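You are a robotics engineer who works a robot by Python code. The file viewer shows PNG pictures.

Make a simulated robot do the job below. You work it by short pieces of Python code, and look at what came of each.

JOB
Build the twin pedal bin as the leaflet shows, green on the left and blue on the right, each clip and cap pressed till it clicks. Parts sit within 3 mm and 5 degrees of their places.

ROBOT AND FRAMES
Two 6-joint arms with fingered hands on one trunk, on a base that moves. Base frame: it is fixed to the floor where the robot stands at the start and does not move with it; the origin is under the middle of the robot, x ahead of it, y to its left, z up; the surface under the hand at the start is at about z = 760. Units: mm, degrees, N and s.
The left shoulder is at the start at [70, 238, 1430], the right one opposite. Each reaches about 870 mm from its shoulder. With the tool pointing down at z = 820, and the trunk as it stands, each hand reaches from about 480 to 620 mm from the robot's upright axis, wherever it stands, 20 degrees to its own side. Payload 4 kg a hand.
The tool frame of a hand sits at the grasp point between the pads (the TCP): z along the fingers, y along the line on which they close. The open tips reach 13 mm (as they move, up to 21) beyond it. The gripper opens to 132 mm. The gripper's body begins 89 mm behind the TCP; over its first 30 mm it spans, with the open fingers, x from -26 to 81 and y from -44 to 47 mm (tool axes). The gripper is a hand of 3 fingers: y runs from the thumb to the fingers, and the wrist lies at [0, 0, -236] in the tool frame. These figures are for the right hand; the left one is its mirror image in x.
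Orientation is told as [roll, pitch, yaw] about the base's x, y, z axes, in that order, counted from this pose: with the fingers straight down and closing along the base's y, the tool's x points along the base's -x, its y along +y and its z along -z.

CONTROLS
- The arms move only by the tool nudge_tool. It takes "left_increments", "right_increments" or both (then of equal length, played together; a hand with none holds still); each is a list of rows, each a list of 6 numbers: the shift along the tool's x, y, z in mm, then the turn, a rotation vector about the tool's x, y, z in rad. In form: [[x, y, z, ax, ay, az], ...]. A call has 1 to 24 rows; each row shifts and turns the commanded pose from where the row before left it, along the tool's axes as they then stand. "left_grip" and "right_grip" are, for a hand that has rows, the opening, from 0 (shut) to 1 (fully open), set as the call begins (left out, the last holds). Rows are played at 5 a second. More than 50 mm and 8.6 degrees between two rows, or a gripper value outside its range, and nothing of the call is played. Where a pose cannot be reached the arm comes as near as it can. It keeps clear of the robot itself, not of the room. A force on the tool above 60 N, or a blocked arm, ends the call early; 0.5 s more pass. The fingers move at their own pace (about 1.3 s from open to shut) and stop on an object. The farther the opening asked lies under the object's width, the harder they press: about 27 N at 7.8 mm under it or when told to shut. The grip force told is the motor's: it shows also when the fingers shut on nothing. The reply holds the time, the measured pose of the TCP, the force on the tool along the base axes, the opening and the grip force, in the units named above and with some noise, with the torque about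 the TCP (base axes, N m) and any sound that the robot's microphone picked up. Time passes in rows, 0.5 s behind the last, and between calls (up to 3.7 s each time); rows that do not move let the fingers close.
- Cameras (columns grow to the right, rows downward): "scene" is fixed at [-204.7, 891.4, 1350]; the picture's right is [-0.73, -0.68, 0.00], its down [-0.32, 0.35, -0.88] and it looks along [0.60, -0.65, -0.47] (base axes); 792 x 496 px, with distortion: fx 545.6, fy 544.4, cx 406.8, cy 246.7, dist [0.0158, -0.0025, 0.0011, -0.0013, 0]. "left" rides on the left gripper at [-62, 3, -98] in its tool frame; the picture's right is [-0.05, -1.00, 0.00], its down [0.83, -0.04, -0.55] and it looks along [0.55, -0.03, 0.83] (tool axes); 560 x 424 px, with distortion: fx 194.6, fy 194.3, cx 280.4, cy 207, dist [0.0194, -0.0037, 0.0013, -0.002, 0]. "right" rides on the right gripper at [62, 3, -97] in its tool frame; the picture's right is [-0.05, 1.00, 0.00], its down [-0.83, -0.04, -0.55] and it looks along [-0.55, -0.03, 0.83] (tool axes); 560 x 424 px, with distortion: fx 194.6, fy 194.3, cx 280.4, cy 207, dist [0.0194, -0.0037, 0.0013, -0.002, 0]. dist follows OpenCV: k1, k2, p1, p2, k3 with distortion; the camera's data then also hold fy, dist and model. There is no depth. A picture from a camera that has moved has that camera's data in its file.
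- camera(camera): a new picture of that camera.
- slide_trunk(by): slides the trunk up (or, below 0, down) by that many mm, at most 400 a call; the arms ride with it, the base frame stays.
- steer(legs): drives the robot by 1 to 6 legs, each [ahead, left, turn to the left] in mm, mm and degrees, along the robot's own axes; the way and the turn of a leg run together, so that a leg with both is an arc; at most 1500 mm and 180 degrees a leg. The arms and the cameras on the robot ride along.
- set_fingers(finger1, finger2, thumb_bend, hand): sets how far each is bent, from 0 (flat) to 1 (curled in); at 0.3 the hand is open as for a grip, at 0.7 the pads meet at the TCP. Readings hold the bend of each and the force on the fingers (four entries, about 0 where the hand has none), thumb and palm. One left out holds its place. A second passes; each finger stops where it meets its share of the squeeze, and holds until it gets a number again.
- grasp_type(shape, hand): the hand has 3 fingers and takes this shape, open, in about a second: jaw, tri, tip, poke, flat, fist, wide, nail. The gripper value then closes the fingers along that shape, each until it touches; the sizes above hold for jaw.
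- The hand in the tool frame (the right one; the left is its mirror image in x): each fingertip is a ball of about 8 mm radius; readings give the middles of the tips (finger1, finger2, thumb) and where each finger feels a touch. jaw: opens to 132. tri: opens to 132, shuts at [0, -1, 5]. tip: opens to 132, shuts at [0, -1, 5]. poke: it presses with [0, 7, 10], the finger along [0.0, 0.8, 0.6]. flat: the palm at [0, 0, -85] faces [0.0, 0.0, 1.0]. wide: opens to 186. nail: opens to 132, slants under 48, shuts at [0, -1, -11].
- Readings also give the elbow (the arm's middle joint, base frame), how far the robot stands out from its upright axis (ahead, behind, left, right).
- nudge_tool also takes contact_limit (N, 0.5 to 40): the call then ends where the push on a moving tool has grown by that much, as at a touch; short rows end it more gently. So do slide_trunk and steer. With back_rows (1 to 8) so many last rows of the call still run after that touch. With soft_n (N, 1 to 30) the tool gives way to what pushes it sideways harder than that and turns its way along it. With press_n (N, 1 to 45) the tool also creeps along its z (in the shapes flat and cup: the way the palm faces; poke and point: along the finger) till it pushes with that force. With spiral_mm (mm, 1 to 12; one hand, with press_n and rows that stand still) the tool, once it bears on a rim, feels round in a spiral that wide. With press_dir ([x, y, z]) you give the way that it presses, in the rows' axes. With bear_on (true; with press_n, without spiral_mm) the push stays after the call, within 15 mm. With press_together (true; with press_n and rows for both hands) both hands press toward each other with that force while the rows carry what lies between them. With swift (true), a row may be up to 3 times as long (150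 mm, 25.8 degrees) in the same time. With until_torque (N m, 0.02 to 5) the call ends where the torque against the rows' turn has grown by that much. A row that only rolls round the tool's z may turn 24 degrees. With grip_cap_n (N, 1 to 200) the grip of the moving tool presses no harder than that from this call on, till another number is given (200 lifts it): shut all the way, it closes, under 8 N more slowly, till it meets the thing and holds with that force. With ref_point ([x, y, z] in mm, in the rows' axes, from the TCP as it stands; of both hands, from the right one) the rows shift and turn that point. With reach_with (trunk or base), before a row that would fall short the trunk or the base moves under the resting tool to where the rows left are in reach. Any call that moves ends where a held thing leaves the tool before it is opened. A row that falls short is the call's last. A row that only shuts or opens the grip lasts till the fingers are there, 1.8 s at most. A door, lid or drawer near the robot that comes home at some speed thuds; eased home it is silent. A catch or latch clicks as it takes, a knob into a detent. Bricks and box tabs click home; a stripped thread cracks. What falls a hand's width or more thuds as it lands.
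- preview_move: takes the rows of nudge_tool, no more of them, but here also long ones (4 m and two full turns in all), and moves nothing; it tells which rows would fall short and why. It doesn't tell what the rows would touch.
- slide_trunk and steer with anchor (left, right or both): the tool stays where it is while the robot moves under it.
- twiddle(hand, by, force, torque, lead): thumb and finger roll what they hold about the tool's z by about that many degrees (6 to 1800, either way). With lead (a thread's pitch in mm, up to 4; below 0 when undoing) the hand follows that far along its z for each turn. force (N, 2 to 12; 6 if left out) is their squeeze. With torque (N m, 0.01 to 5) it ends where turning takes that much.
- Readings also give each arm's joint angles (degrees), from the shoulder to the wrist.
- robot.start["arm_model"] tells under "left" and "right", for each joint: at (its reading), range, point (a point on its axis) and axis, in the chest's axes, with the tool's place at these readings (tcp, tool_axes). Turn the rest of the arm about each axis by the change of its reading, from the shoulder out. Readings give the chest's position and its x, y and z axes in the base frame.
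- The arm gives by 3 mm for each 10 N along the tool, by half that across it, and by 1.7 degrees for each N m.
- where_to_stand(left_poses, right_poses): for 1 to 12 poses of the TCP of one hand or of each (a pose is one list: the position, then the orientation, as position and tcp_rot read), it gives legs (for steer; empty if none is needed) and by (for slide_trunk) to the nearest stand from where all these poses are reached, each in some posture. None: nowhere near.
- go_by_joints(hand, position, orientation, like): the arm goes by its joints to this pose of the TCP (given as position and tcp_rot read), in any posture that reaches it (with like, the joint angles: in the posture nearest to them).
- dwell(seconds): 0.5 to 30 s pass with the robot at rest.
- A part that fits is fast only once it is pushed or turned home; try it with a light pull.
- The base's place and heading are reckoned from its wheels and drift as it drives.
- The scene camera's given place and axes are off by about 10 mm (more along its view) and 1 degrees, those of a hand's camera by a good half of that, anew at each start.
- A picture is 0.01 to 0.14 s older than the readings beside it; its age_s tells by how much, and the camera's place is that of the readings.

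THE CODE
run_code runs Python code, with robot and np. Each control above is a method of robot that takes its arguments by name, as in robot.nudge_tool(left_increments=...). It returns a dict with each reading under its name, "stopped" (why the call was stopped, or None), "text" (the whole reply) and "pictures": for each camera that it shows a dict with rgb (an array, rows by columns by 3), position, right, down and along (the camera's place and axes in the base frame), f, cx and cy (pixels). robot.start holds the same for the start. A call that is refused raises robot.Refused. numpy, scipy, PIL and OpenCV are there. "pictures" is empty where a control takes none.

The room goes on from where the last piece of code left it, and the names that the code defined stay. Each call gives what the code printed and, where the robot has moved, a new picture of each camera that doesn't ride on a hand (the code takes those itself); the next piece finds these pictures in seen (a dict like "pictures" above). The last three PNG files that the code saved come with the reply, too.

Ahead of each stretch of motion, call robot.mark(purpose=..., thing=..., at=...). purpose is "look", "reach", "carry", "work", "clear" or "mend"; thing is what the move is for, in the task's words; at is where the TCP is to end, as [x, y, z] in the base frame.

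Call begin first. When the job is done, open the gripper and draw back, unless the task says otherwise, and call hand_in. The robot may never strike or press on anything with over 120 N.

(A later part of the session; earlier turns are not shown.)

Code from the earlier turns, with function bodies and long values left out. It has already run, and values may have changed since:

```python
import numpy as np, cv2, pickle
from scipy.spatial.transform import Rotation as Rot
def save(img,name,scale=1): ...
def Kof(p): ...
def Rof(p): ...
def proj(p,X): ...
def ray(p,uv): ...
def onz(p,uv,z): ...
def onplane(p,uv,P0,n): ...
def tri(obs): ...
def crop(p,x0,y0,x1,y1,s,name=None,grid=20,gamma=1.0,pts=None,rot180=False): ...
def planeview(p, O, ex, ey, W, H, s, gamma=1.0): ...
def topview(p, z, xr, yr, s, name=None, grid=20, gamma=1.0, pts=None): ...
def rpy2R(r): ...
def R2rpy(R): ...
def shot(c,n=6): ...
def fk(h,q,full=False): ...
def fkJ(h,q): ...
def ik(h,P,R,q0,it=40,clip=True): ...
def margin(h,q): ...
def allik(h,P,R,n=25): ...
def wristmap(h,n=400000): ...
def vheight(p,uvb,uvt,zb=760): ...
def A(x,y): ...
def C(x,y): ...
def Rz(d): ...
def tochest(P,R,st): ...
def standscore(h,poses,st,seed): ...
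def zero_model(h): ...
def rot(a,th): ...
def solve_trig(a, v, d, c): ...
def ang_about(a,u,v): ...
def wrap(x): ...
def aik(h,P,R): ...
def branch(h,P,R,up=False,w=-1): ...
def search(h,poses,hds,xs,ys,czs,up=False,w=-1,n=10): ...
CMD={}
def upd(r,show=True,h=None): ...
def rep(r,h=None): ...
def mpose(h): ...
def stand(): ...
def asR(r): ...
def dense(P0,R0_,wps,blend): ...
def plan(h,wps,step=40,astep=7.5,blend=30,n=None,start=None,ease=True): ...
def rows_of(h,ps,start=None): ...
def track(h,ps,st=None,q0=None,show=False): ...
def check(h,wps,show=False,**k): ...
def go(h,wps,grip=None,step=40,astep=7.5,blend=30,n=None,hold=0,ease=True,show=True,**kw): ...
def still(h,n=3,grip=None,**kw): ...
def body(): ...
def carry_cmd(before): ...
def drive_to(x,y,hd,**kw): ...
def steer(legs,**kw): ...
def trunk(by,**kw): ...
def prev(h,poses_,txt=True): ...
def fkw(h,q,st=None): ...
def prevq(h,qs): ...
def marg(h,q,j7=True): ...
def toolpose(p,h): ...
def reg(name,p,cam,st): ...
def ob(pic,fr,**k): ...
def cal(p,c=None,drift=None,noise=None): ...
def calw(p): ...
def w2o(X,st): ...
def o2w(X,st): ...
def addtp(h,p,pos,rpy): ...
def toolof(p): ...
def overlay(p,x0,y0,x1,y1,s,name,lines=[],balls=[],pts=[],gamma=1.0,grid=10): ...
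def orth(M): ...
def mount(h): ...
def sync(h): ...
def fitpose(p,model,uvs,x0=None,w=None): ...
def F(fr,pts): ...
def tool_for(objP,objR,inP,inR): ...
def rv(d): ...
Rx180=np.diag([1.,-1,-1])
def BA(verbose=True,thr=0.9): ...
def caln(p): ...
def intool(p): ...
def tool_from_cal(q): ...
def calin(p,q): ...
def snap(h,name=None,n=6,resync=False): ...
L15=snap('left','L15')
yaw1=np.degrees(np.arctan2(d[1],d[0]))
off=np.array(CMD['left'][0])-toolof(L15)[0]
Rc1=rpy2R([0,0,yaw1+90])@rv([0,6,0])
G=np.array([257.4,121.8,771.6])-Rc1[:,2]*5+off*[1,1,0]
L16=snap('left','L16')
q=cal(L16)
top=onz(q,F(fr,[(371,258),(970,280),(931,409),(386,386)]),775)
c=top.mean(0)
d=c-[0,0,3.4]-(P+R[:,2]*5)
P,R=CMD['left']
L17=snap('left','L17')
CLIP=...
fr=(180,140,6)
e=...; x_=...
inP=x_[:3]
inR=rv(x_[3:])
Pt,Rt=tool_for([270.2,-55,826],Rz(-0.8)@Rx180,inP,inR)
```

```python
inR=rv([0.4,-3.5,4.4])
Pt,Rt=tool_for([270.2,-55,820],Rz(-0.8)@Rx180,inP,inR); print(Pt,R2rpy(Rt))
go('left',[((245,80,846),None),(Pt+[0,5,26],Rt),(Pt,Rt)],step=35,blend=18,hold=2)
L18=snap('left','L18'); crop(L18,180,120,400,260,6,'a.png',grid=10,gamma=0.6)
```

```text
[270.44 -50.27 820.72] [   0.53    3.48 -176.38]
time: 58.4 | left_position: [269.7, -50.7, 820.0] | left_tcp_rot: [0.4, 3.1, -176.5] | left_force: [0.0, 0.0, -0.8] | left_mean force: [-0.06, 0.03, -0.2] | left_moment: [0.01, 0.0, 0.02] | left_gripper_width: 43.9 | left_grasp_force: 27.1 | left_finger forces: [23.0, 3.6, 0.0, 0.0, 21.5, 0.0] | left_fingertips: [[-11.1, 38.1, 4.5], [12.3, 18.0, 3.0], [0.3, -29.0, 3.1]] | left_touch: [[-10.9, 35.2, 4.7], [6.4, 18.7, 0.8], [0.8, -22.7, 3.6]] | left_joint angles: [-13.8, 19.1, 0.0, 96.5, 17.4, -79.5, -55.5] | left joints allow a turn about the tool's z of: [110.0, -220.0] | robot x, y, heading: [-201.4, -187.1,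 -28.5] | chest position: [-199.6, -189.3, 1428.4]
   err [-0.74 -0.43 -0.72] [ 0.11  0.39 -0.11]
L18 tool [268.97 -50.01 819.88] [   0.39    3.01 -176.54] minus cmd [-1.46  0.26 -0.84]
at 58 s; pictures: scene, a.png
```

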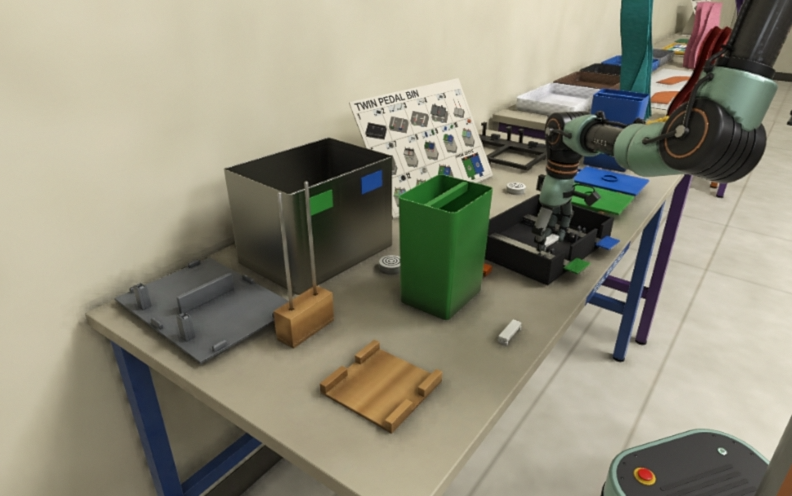

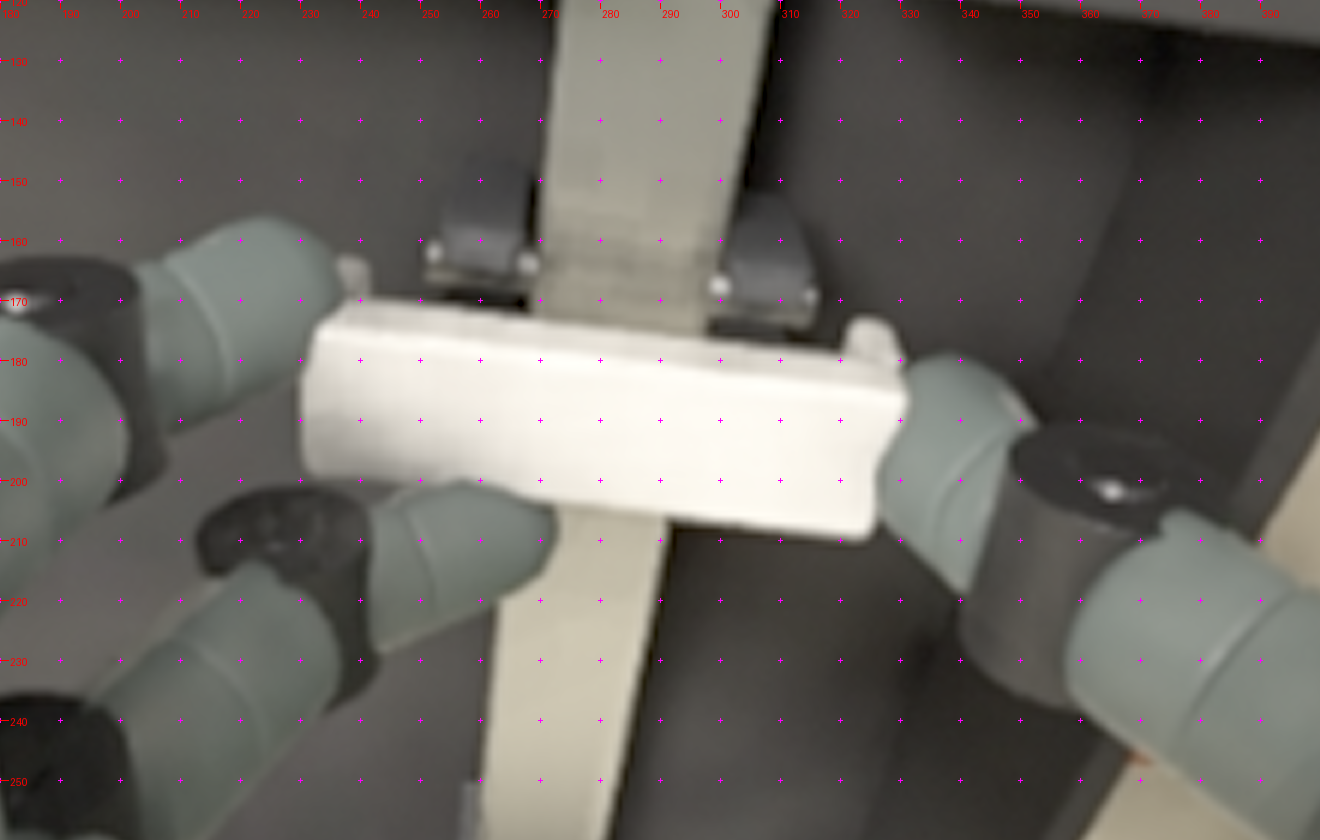

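```python
q=cal(L18); fr=(180,120,6)
pr=onz(q,F(fr,[(434,252),(529,263),(720,285),(812,296)]),793.7); print(pr,pr.mean(0))
lv=onz(q,F(fr,[(555,10),(772,10),(480,830),(612,830)]),784.4); print(lv)
x_,e=fitpose(intool(L18),CLIP,F(fr,[(312,326),(908,395),(871,541),(305,472),(368,257),(850,317),(890,322)]),np.array([0,0,1,0,-6,0.])); print(x_,e)
P,R=toolof(L18); print('clip',P+R@x_[:3],np.degrees(Rot.from_matrix(R@rv(x_[3:])@Rx180).as_rotvec()))
```

```text
[[262.9  -75.16 793.7 ]
 [263.01 -64.54 793.7 ]
 [263.23 -42.8  793.7 ]
 [263.39 -32.13 793.7 ]] [263.13 -53.66 793.7 ]
[[238.31 -64.05 784.4 ]
 [235.73 -41.23 784.4 ]
 [374.33 -65.52 784.4 ]
 [371.71 -42.59 784.4 ]]
[-0.99  5.3  -0.11 -0.01 -3.14  4.85] [-1.1 -0.4  1.   0.4 -0.7 -1.   0.5  0.3  0.6  0.3 -0.   0.3 -0.2  0.2]
clip [268.29 -55.36 819.97] [-0.28  0.11 -1.41]
at 58 s; pictures: none, as the robot has not moved
```

```python
P,R=CMD['left']
go('left',[(P+[2.3,1.7,-16.5],Rz(0.6)@R)],step=8,hold=2)
L19=snap('left','L19'); crop(L19,210,140,350,230,10,'a.png',grid=5,gamma=0.6)
```

```text
time: 59.7 | left_position: [271.7, -48.1, 805.8] | left_tcp_rot: [0.4, 2.9, -176.0] | left_force: [-0.7, 0.6, 1.0] | left_mean force: [-0.54, 0.01, 1.28] | left_moment: [0.0, 0.01, 0.0] | left_gripper_width: 43.5 | left_grasp_force: 27.1 | left_finger forces: [23.1, 3.3, 0.0, 0.1, 21.8, 0.0] | left_fingertips: [[-11.1, 38.1, 4.5], [12.0, 18.8, 3.8], [0.3, -29.0, 3.1]] | left_touch: [[-11.2, 34.1, 4.8], [5.8, 18.8, 2.8], [-0.9, -23.2, 2.7]] | left_joint angles: [-12.9, 18.6, 0.0, 92.7, 17.1, -76.9, -56.3] | left joints allow a turn about the tool's z of: [110.0, -220.0] | robot x, y, heading: [-201.4, -187.0, -28.5] | chest position: [-200.1, -189.3, 1428.4]
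   err [-1.04  0.47  1.58] [ 0.09  0.59 -0.21]
L19 tool [271.85 -47.86 805.34] [   0.38    2.98 -175.99] minus cmd [-0.88  0.71  1.12]
at 60 s; pictures: scene, a.png
```

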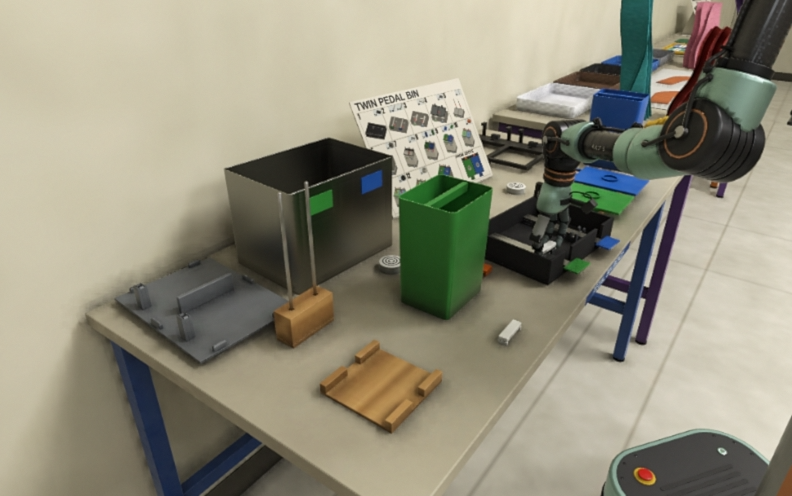

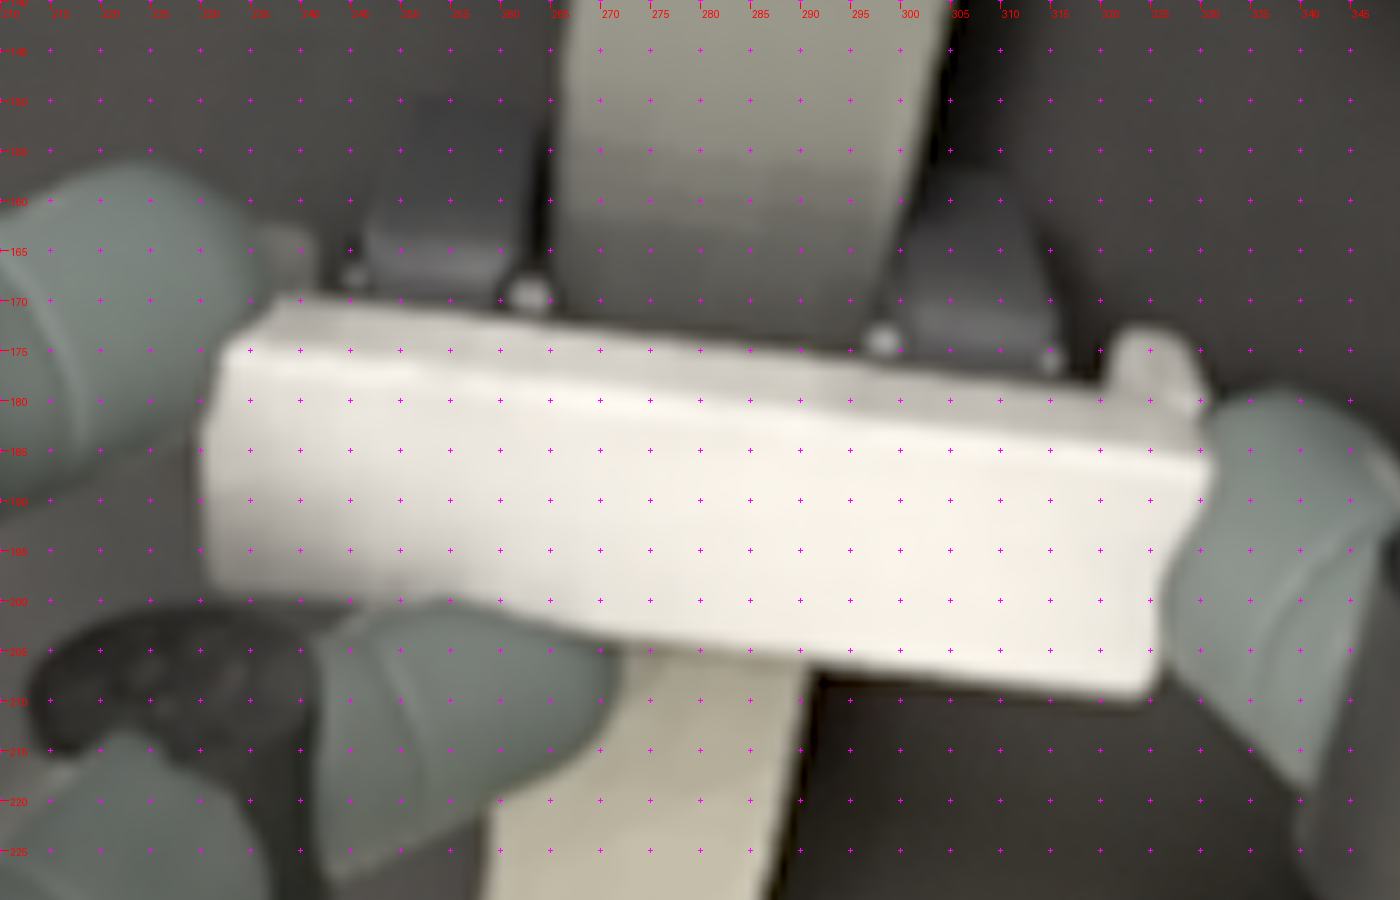

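```python
q=cal(L19); fr=(210,140,10)
pr=onz(q,F(fr,[(355,276),(530,296),(883,341),(1051,359)]),793.7); print(pr,pr.mean(0))
x_,e=fitpose(intool(L19),CLIP,F(fr,[(218,345),(1215,458),(1150,702),(208,588),(315,228),(1115,328),(1182,335)]),np.array([0,0,1,0,-6,0.])); print(x_,e)
P,R=toolof(L19); print('clip',P+R@x_[:3],np.degrees(Rot.from_matrix(R@rv(x_[3:])@Rx180).as_rotvec()))
print('touch2',P+R@np.array([5.8,18.8,2.8]),'ball2',P+R@np.array([12,18.4,3.4]))
print(onz(q,F(fr,[(275,293),(1105,385)]),799))
```

```text
[[263.51 -75.49 793.7 ]
 [263.53 -64.98 793.7 ]
 [263.89 -43.27 793.7 ]
 [263.83 -32.76 793.7 ]] [263.69 -54.12 793.7 ]
[-0.97  5.3  -0.13 -0.18 -3.35  4.88] [-1.  -0.4  0.8  0.4 -0.6 -1.1  0.5  0.2  0.4  0.3  0.1  0.2 -0.2  0.3]
clip [271.24 -53.21 805.45] [-0.44  0.35 -0.89]
touch2 [279.08 -66.22 802.97] ball2 [285.26 -65.39 802.69]
[[262.54 -79.28 799.  ]
 [262.51 -30.55 799.  ]]
at 60 s; pictures: none, as the robot has not moved
```

```python
robot.mark(purpose='work',thing='white clip',at=[271,-49,800])
P,R=CMD['left']
r=go('left',[(P+[0,-0.6,-8],None)],step=1.3,ease=False,contact_limit=16)
print(r['text'])
L20=snap('left','L20'); crop(L20,210,140,350,230,10,'a.png',grid=5,gamma=0.6)
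```

```text
time: 61.6 | left_position: [271.3, -48.7, 799.1] | left_tcp_rot: [0.8, 3.1, -175.9] | left_force: [-2.7, 0.5, 6.7] | left_moment: [-0.19, 0.05, -0.09] | left_gripper_width: 43.6 | left_grasp_force: 27.1 | left_finger forces: [23.6, 2.3, 0.1, 0.0, 22.7, 0.0] | left_fingertips: [[-11.1, 38.1, 4.5], [12.0, 18.8, 3.6], [0.3, -29.0, 3.1]] | left_touch: [[-11.4, 34.3, 5.0], [5.4, 22.3, 0.7], [0.7, -23.8, 2.2]] | left_joint angles: [-12.7, 18.2, 0.0, 91.4, 17.0, -75.7, -56.5] | left joints allow a turn about the tool's z of: [110.0, -220.0] | robot x, y, heading: [-201.4, -187.1, -28.5] | chest position: [-202.5, -190.0, 1428.9] | heard: snap
   err [-1.44  0.47  2.88] [-0.29  0.36 -0.13]
time: 61.6
left_position: [271.3, -48.7, 799.1]
left_tcp_rot: [0.8, 3.1, -175.9]
left_force: [-2.7, 0.5, 6.7]
left_moment: [-0.19, 0.05, -0.09]
left_gripper_width: 43.6
left_grasp_force: 27.1
left_shape: jaw
left_bend: [0.52, 0.64, 0.57]
left_finger forces: [23.6, 2.3, 0.1, 0.0, 22.7, 0.0]
left_fingertips: [[-11.1, 38.1, 4.5], [12.0, 18.8, 3.6], [0.3, -29.0, 3.1]]
left_touch: [[-11.4, 34.3, 5.0], [5.4, 22.3, 0.7], [0.7, -23.8, 2.2]]
left_joint angles: [-12.7, 18.2, 0.0, 91.4, 17.0, -75.7, -56.5]
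left_elbow: [-9.2, 93.7, 1124.8]
right_position: [-53.2, -682.0, 1014.9]
right_tcp_rot: [0.1, 0.1, -28.6]
right_force: [0.1, 1.0, -0.6]
right_moment: [0.0, 0.01, -0.02]
right_gripper_width: 132.0
right_grasp_force: 0.1
right_shape: jaw
right_bend: [0.3, 0.3, 0.3]
right_finger forces: [0.1, 0.1, 0.0, 0.0, 0.0, 0.1]
right_fingertips: [[11.5, 74.5, 5.5], [-12.0, 74.8, 5.0], [-0.1, -75.0, 3.6]]
right_joint angles: [-54.5, 138.3, 0.0, 120.3, 84.7, -22.8, -30.3]
right_elbow: [-170.7, -718.2, 1541.9]
left joints allow a turn about the tool's z of: [110.0, -220.0]
trunk travel left (down, up): [-875.0, 65.0]
robot x, y, heading: [-201.4, -187.1, -28.5]
stands out: [422.0, 266.0, 412.0, 529.0]
chest position: [-202.5, -190.0, 1428.9]
chest axes: [[0.8777, -0.4792, -0.001], [0.4792, 0.8777, 0.0009], [0.0004, -0.0013, 1.0]]
heard: snap
L20 tool [270.51 -49.25 798.31] [   0.54    3.13 -175.92] minus cmd [-2.23 -0.08  2.09]
at 62 s; pictures: scene, a.png
```

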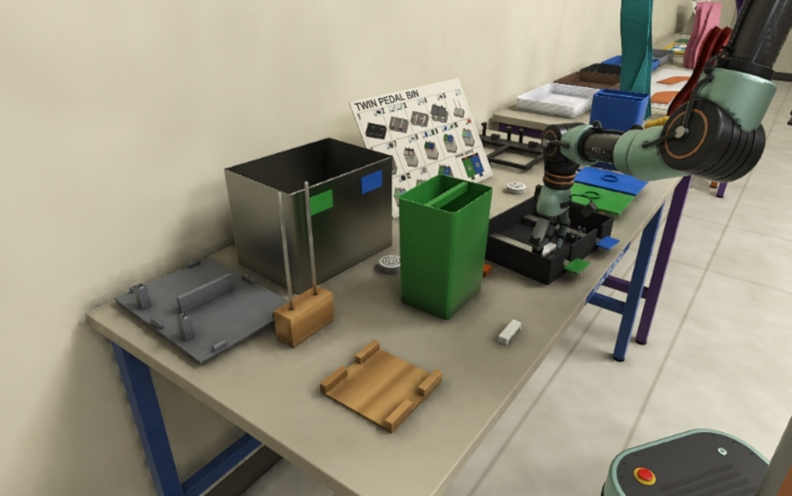

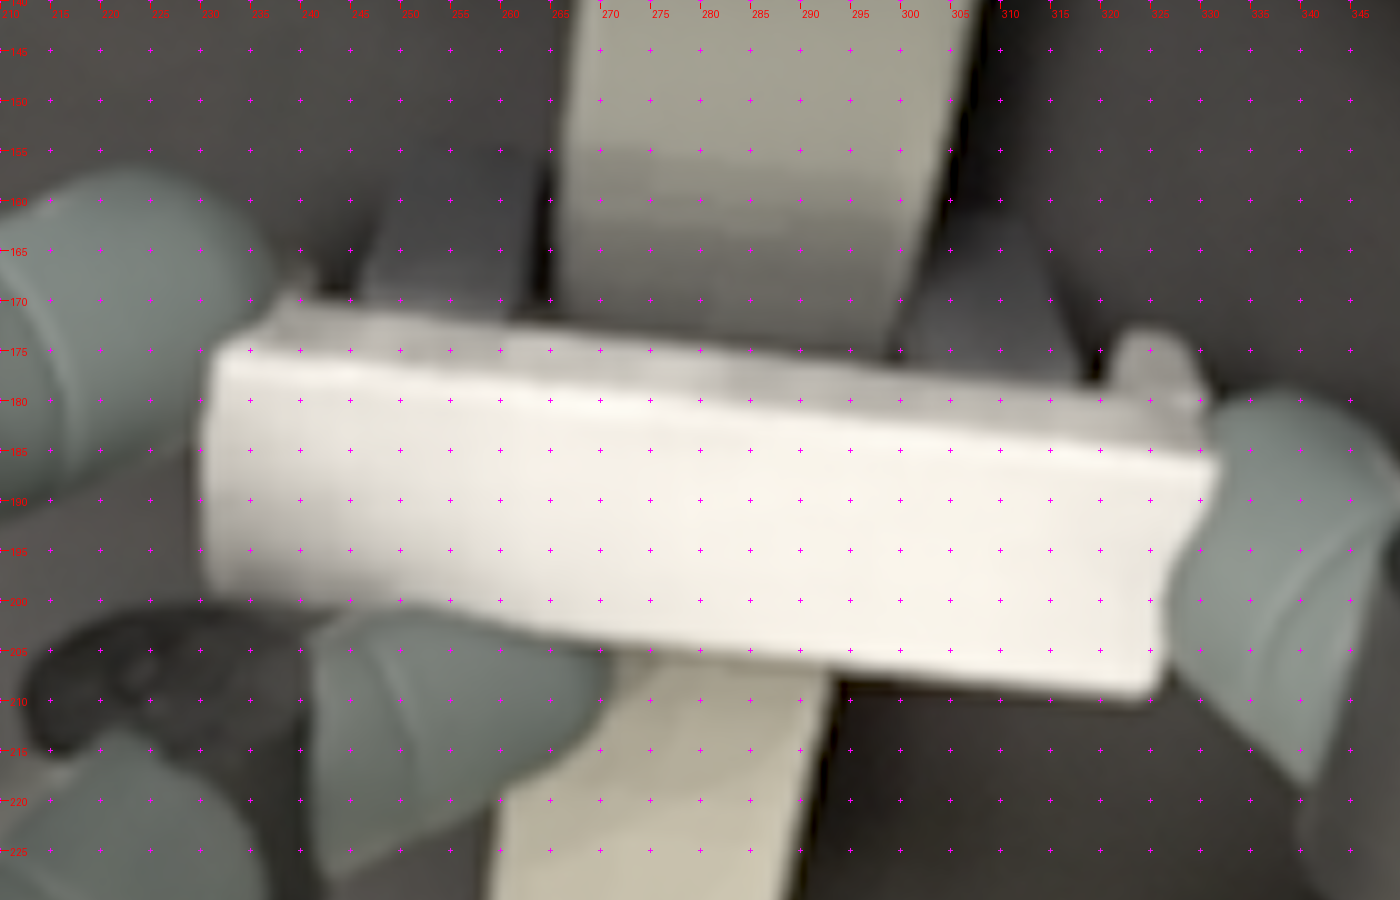

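```python
P,R=CMD['left']
r=go('left',[(P+[0,0,3.8],None)],n=2,ease=False,hold=3)
```

```text
time: 62.9 | left_position: [271.1, -48.2, 801.1] | left_tcp_rot: [0.4, 3.1, -175.8] | left_force: [-2.3, -0.8, -0.1] | left_mean force: [-2.8, -0.07, 0.05] | left_moment: [-0.11, 0.0, -0.1] | left_gripper_width: 43.4 | left_grasp_force: 26.9 | left_finger forces: [23.0, 2.3, 0.0, 0.1, 21.4, 0.0] | left_fingertips: [[-11.2, 37.9, 4.5], [12.0, 18.8, 3.6], [0.3, -29.0, 3.1]] | left_touch: [[-10.8, 34.1, 4.6], [6.2, 20.4, 0.6], [-0.1, -22.1, 3.1]] | left_joint angles: [-12.8, 18.1, 0.0, 91.7, 16.7, -75.9, -56.3] | left joints allow a turn about the tool's z of: [110.0, -220.0] | robot x, y, heading: [-201.4, -187.1, -28.5] | chest position: [-200.8, -189.7, 1429.7]
   err [-1.64  0.97  1.08] [ 0.11  0.39 -0.01]
at 63 s; pictures: scene
```

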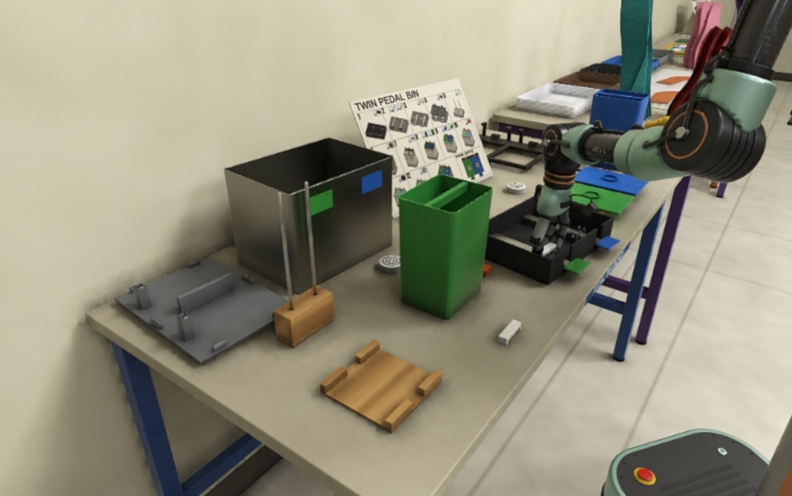

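```python
P,R=CMD['left']
r=go('left',[(P+[-0.7,0,1.6],None)],n=1,ease=False,hold=3)
L21=snap('left','L21'); crop(L21,210,140,350,230,10,'a.png',grid=5,gamma=0.6)
```

```text
time: 63.8 | left_position: [271.3, -49.4, 800.7] | left_tcp_rot: [0.3, 3.1, -175.7] | left_force: [-1.3, -0.2, -3.2] | left_mean force: [-0.66, -0.52, -3.38] | left_moment: [0.01, 0.0, -0.03] | left_gripper_width: 42.2 | left_grasp_force: 27.3 | left_finger forces: [23.0, 3.0, 0.1, 0.0, 20.9, 0.0] | left_fingertips: [[-11.2, 37.9, 4.5], [12.0, 18.8, 3.6], [-0.5, -28.9, 4.1]] | left_touch: [[-10.6, 33.9, 5.1], [5.8, 21.3, 1.7], [0.2, -23.3, 3.8]] | left_joint angles: [-13.0, 18.0, 0.0, 92.1, 16.3, -76.1, -56.0] | left joints allow a turn about the tool's z of: [110.0, -220.0] | robot x, y, heading: [-201.3, -187.1, -28.5] | chest position: [-199.1, -189.2, 1429.5]
   err [-0.74 -0.23 -0.92] [0.21 0.4  0.1 ]
L21 tool [269.72 -48.44 800.41] [   0.3     3.29 -175.69] minus cmd [-2.32  0.73 -1.21]
at 64 s; pictures: scene, a.png
```

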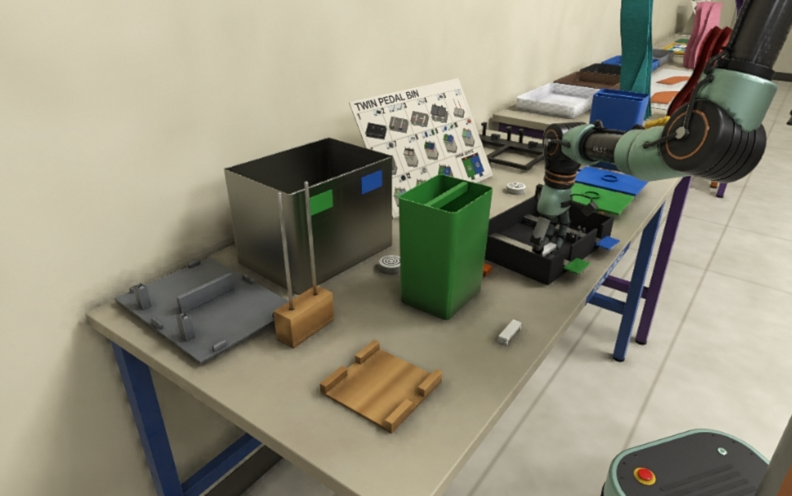

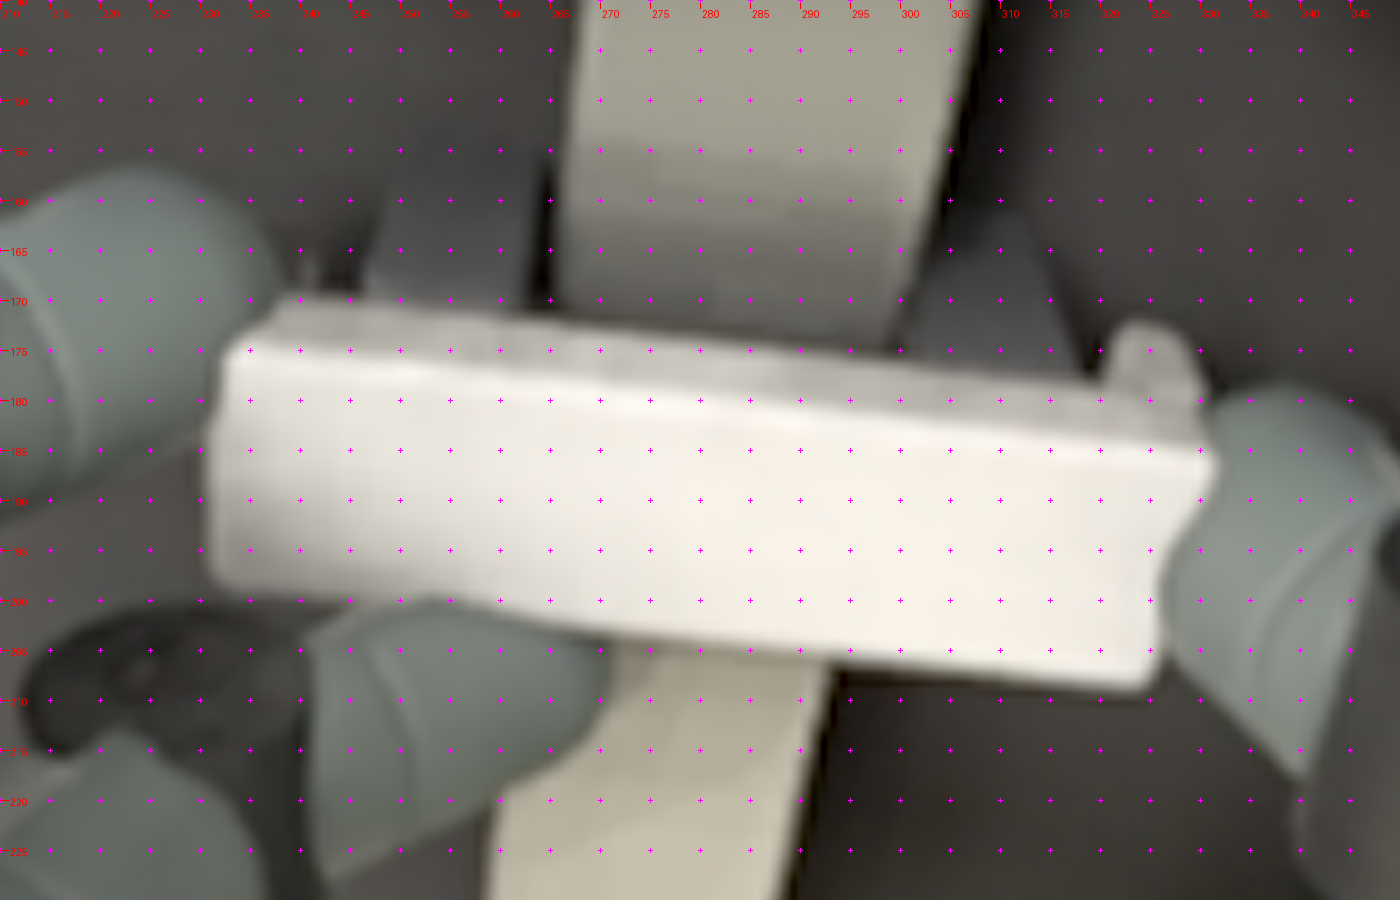

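```python
P,R=CMD['left']
robot.mark(purpose='clear',thing='white clip',at=[265,-50,846])
go('left',[(P+[0,0,-1],None)],n=1,hold=2,grip=65,show=False)
go('left',[(P+[0,-3.5,10],None),(P+[-3,-3,46],None)],step=20,blend=5,show=False)
L22=snap('left','L22'); crop(L22,0,0,560,320,2.5,'a.png',grid=0,gamma=0.55)
robot.mark(purpose='reach',thing='white clip',at=[188,208,777])
W=[((215,40,846),(0,0,-140)),((188,208,820),(0,0,-82.7))]
ps=plan('left',W,step=46,astep=8.3,blend=40); print(len(ps),track('left',ps))
go('left',W,step=46,astep=8.3,blend=40,grip=36,hold=2)
L23=snap('left','L23'); crop(L23,180,80,400,260,6,'b.png',grid=10)
```

```text
L22 tool [266.71 -51.96 848.62] [   0.32    3.3  -175.51] minus cmd [-2.33  0.21  1.  ]
13 (np.float64(13.7), np.float64(9.2), array([-52.,  61.,   0.,  92.,  59., -39.,  39.]))
time: 70.1 | left_position: [187.7, 207.9, 822.3] | left_tcp_rot: [-0.4, 0.0, -82.8] | left_force: [1.0, -0.9, 0.3] | left_mean force: [0.2, 0.01, 0.22] | left_moment: [0.05, 0.03, -0.02] | left_gripper_width: 36.5 | left_grasp_force: 0.0 | left_finger forces: [0.1, 0.1, 0.0, 0.0, 0.0, 0.1] | left_fingertips: [[-12.6, 24.8, 5.1], [11.6, 26.3, 4.9], [-0.2, -26.7, 4.0]] | left_joint angles: [-53.2, 62.3, 0.0, 93.0, 59.2, -38.5, 39.7] | left joints allow a turn about the tool's z of: [210.0, -130.0] | robot x, y, heading: [-201.4, -187.0, -28.5] | chest position: [-200.0, -187.7, 1428.9]
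   err [-0.3 -0.1  2.3] [-0.05  0.4  -0.1 ]
L23 tool [186.22 207.4  821.11] [ -0.5    0.16 -82.86] minus cmd [-1.78 -0.6   1.11]
at 70 s; pictures: scene, a.png, b.png
```

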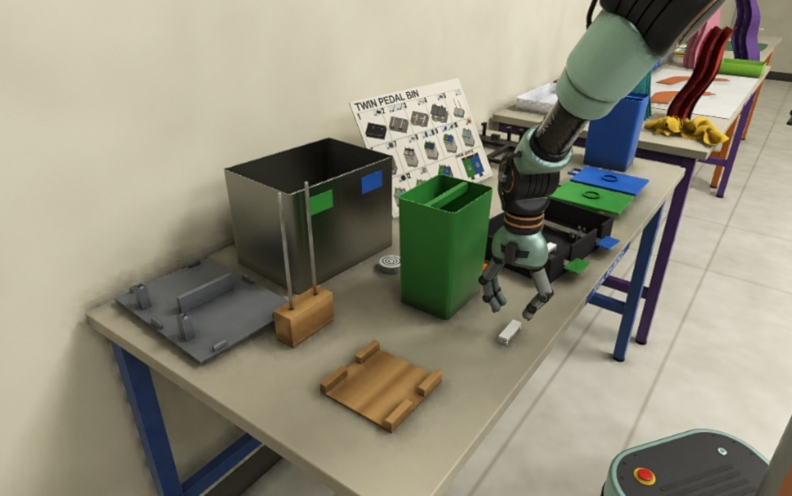

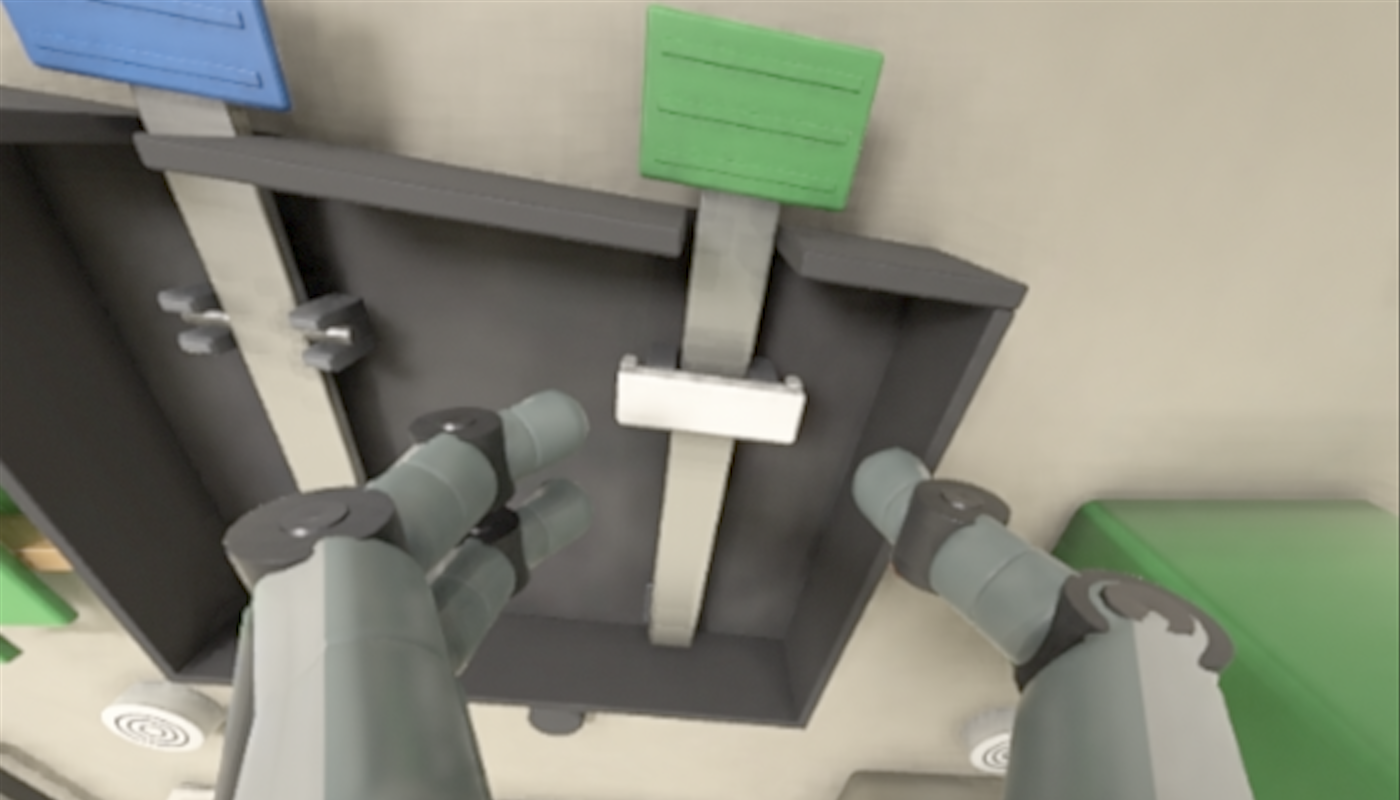

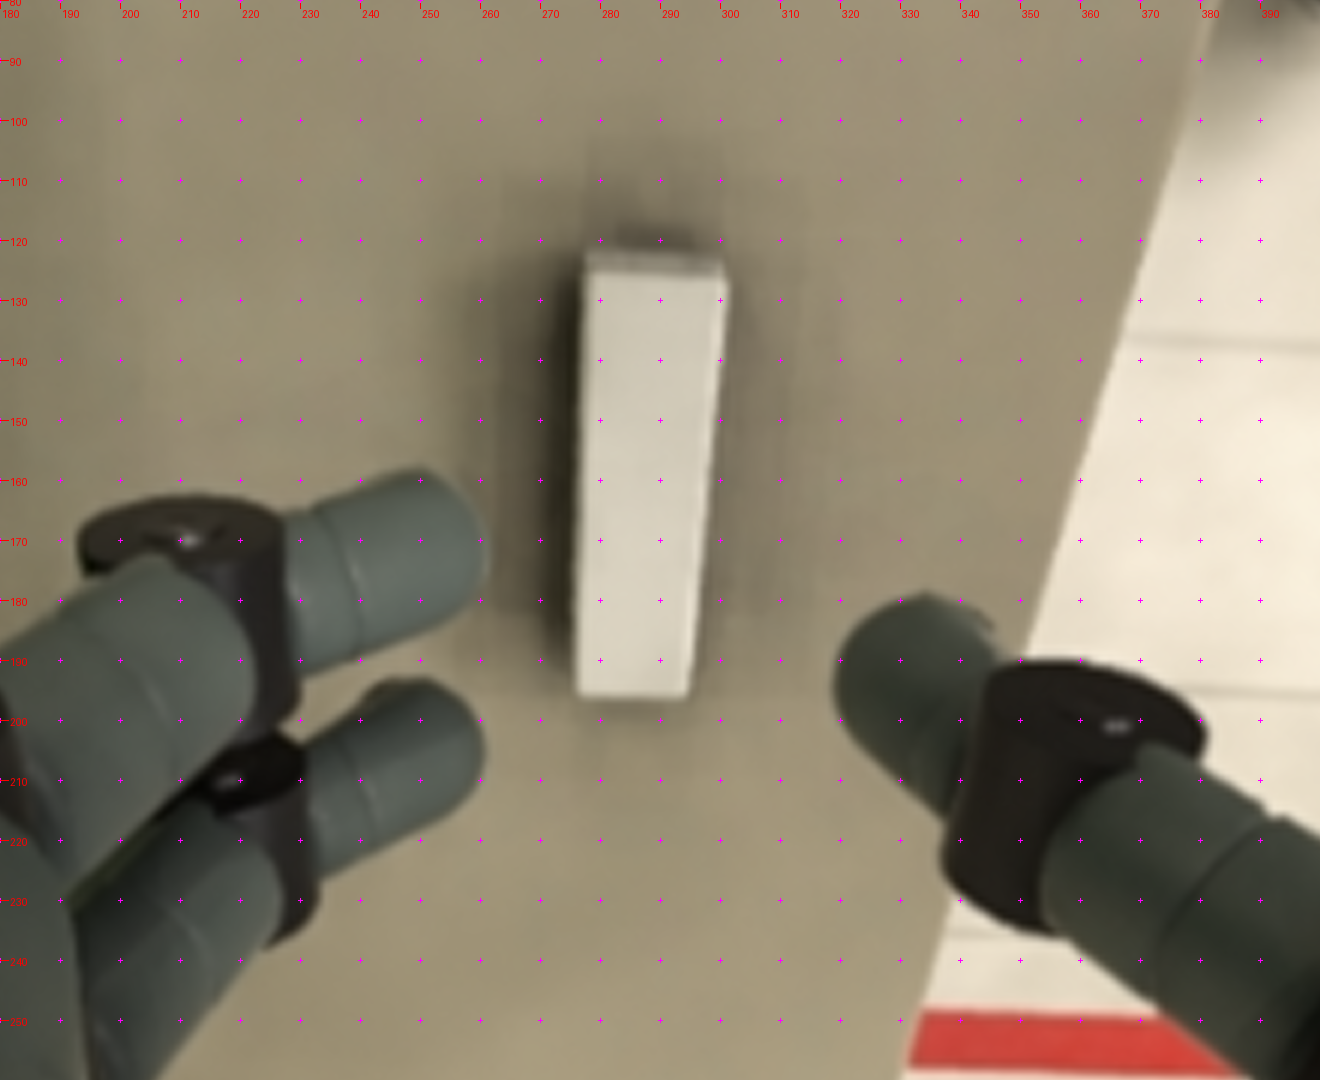

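```python
q=cal(L23); fr=(180,80,6)
top=onz(q,F(fr,[(585,272),(729,277),(688,700),(576,697)]),775); c=top.mean(0); d=top[2]+top[3]-top[0]-top[1]; yaw=np.degrees(np.arctan2(d[1],d[0]))-180; print(top,c,yaw)
P,R=toolof(L23); dl=np.array([c[0]-P[0],c[1]-P[1],776.3-821.6]); print(dl)
Pc,Rc=CMD['left']; Rn=rpy2R([0,0,yaw])@R.T@Rc
go('left',[(Pc+dl+[0,0,12],Rn),(Pc+dl,Rn)],step=14,blend=5,hold=1)
still('left',4,grip=0)
robot.mark(purpose='carry',thing='white clip',at=[268,-193,802])
Pc,Rc=CMD['left']
go('left',[(Pc+[0,-5,40],None)],step=22,hold=1)
L24=snap('left','L24'); crop(L24,180,110,400,260,6,'b.png',grid=10)
```

```text
[[198.01 179.87 775.  ]
 [181.31 177.51 775.  ]
 [173.71 234.76 775.  ]
 [189.79 236.97 775.  ]] [185.7  207.28 775.  ] -82.13009753029488
[ -0.51  -0.13 -45.3 ]
time: 72.4 | left_position: [186.8, 209.0, 775.3] | left_tcp_rot: [-0.1, -0.2, -81.8] | left_force: [-1.5, 0.2, 1.0] | left_moment: [0.02, 0.01, 0.0] | left_gripper_width: 36.5 | left_grasp_force: 0.0 | left_finger forces: [0.0, 0.0, 0.1, 0.0, 0.0, 0.1] | left_fingertips: [[-12.6, 24.8, 5.1], [11.6, 26.3, 4.9], [-0.2, -26.7, 4.0]] | left_joint angles: [-42.2, 49.3, 0.0, 82.6, 55.2, -43.2, 28.5] | left joints allow a turn about the tool's z of: [200.0, -140.0] | robot x, y, heading: [-201.4, -187.1, -28.5] | chest position: [-200.1, -187.7, 1428.9]
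   err [-0.69  1.13  0.6 ] [-0.12  0.59  0.17]
time: 74.2 | left_position: [186.9, 209.2, 775.3] | left_tcp_rot: [0.0, -0.2, -81.8] | left_force: [0.1, -0.4, 0.0] | left_mean force: [0.03, 0.15, -0.05] | left_moment: [-0.04, 0.05, 0.03] | left_gripper_width: 15.0 | left_grasp_force: 27.1 | left_finger forces: [11.9, 11.7, 0.0, 0.0, 23.6, 0.1] | left_fingertips: [[-12.1, 13.4, 5.7], [11.6, 14.0, 5.3], [0.3, -12.8, 3.0]] | left_touch: [[-10.6, 8.8, 4.1], [12.0, 8.4, 3.7], [-0.1, -8.4, 2.4]] | left_joint angles: [-42.2, 49.3, 0.0, 82.6, 55.2, -43.2, 28.5] | left joints allow a turn about the tool's z of: [200.0, -140.0] | robot x, y, heading: [-201.4, -187.1, -28.5] | chest position: [-200.1, -187.7, 1428.9]
time: 75.3 | left_position: [186.2, 203.1, 816.5] | left_tcp_rot: [0.0, -0.2, -81.8] | left_force: [-0.2, 0.0, 0.7] | left_moment: [0.04, 0.01, -0.01] | left_gripper_width: 15.0 | left_grasp_force: 26.6 | left_finger forces: [11.9, 11.8, 0.1, 0.0, 23.7, 0.0] | left_fingertips: [[-12.1, 13.4, 5.7], [11.6, 14.0, 5.3], [0.3, -12.8, 3.0]] | left_touch: [[-10.9, 8.8, 4.6], [12.3, 9.9, 3.4], [0.6, -8.2, 2.7]] | left_joint angles: [-51.7, 60.0, 0.0, 92.5, 57.3, -39.5, 40.3] | left joints allow a turn about the tool's z of: [210.0, -130.0] | robot x, y, heading: [-201.4, -187.1, -28.5] | chest position: [-199.9, -187.7, 1428.9]
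   err [-1.29  0.23  1.8 ] [-0.1   0.49  0.17]
L24 tool [187.72 204.35 814.26] [ -0.06  -0.04 -81.83] minus cmd [ 0.23  1.48 -0.44]
at 75 s; pictures: scene, b.png
```

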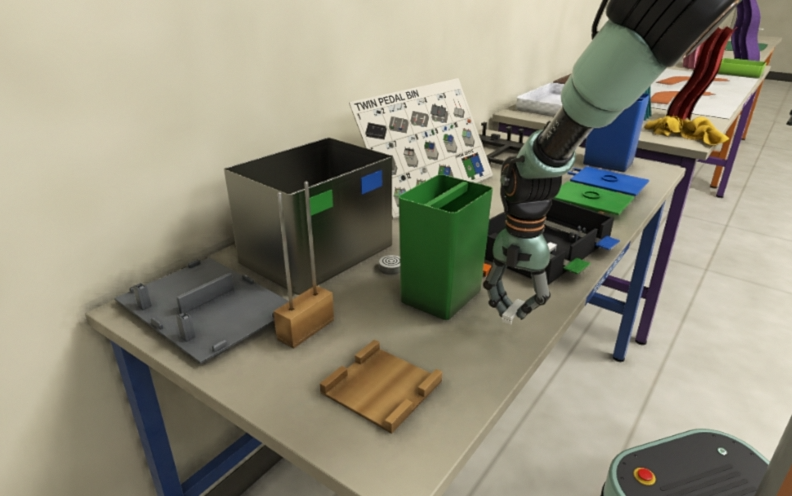

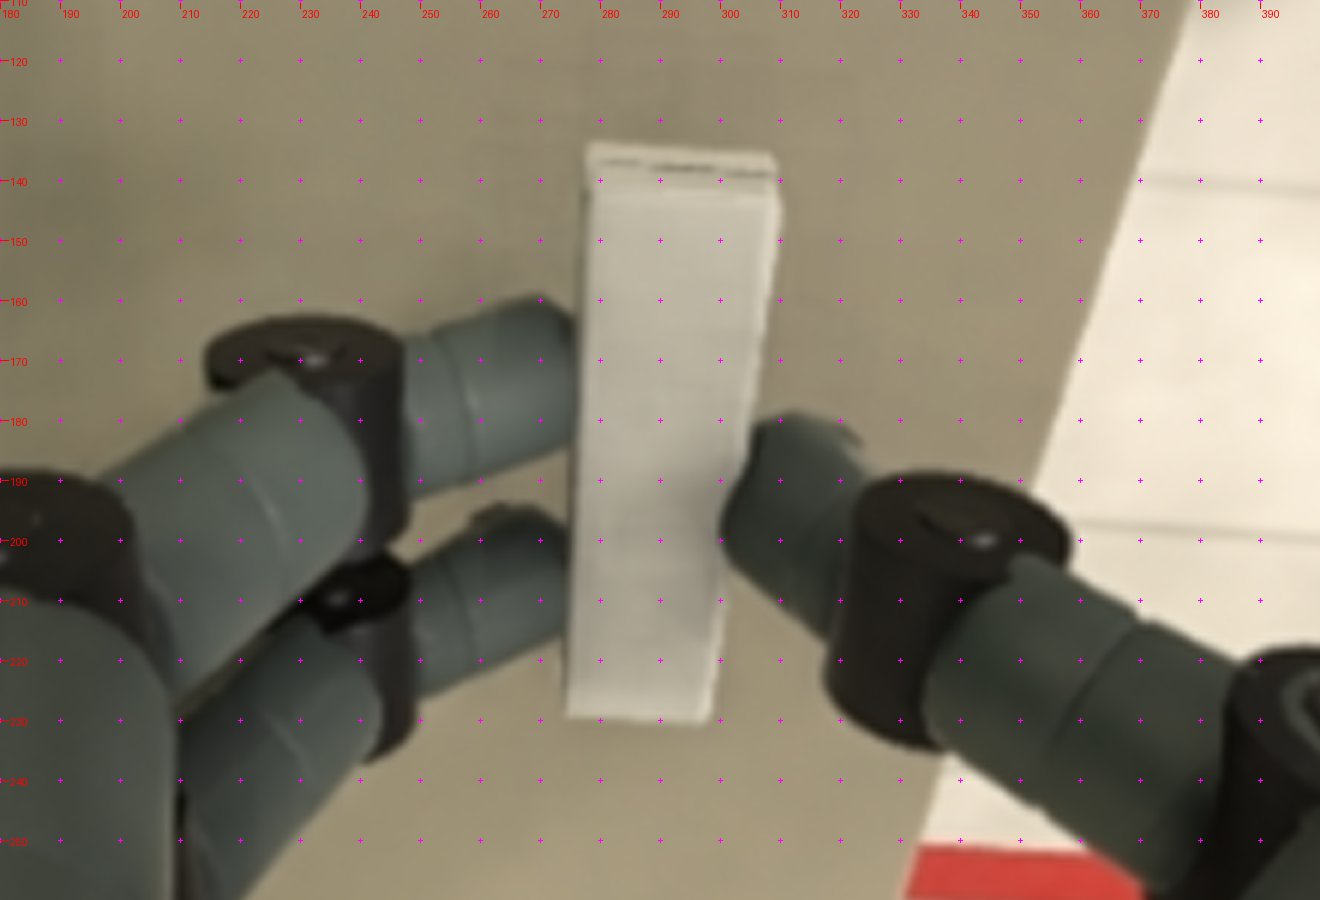

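```python
CLIP2=[(-28.6,8.35,0),(-28.6,-8.35,0),(28.6,-8.35,0),(28.6,8.35,0),(-29.2,8.35,15.3),(-29.2,-8.35,15.3)]
fr=(180,110,6)
x_,e=fitpose(intool(L24),CLIP2,F(fr,[(588,188),(781,197),(709,725),(566,716),(587,142),(773,152)]),np.array([0,0,1,0,0,0.]),[0,0,.3,0,0,0]); print(x_,e)
inP=x_[:3]; inR=rv([0,0,x_[5]])
Pt,Rt=tool_for([268.6,-193.1,820],rpy2R([0,0,-90.8]),inP,inR); print(Pt,R2rpy(Rt))
W=[((215,70,846),None),(Pt+[0,0,28],Rt),(Pt,Rt)]
ps=plan('left',W,step=42,blend=18); print(len(ps),track('left',ps))
go('left',W,step=42,blend=18,hold=2)
L25=snap('left','L25'); crop(L25,180,90,400,260,6,'b.png',grid=10,gamma=0.55)
```

```text
[-1.42  0.05  0.42  1.9   1.41  0.15] [-0.4 -0.2  0.3  0.4  0.7 -0.1 -0.6 -0.   0.9 -0.2 -1.  -0. ]
[ 268.57 -191.68  820.42] [  0.     0.   -90.65]
12 (np.float64(13.5), np.float64(8.2), array([  0.,  -3.,   0.,  85.,  -3., -86.,  28.]))
time: 78.2 | left_position: [267.5, -193.2, 820.5] | left_tcp_rot: [-0.6, 0.2, -90.5] | left_force: [0.4, -0.5, -0.4] | left_mean force: [0.34, -0.29, -0.35] | left_moment: [0.04, -0.01, 0.0] | left_gripper_width: 15.1 | left_grasp_force: 26.9 | left_finger forces: [12.0, 12.1, 0.0, 0.0, 24.0, 0.1] | left_fingertips: [[-12.0, 14.4, 4.5], [12.6, 13.4, 4.7], [0.3, -12.8, 3.0]] | left_touch: [[-10.9, 8.8, 3.6], [12.6, 8.8, 4.4], [0.8, -7.8, 2.7]] | left_joint angles: [0.7, -2.6, 0.0, 85.3, -2.4, -86.5, 28.4] | left joints allow a turn about the tool's z of: [200.0, -140.0] | robot x, y, heading: [-201.4, -187.1, -28.5] | chest position: [-200.0, -187.7, 1428.7]
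   err [-1.07 -1.52  0.08] [0.21 0.6  0.15]
L25 tool [ 267.49 -192.42  821.  ] [ -0.62   0.15 -90.5 ] minus cmd [-1.07 -0.73  0.58]
at 78 s; pictures: scene, b.png
```

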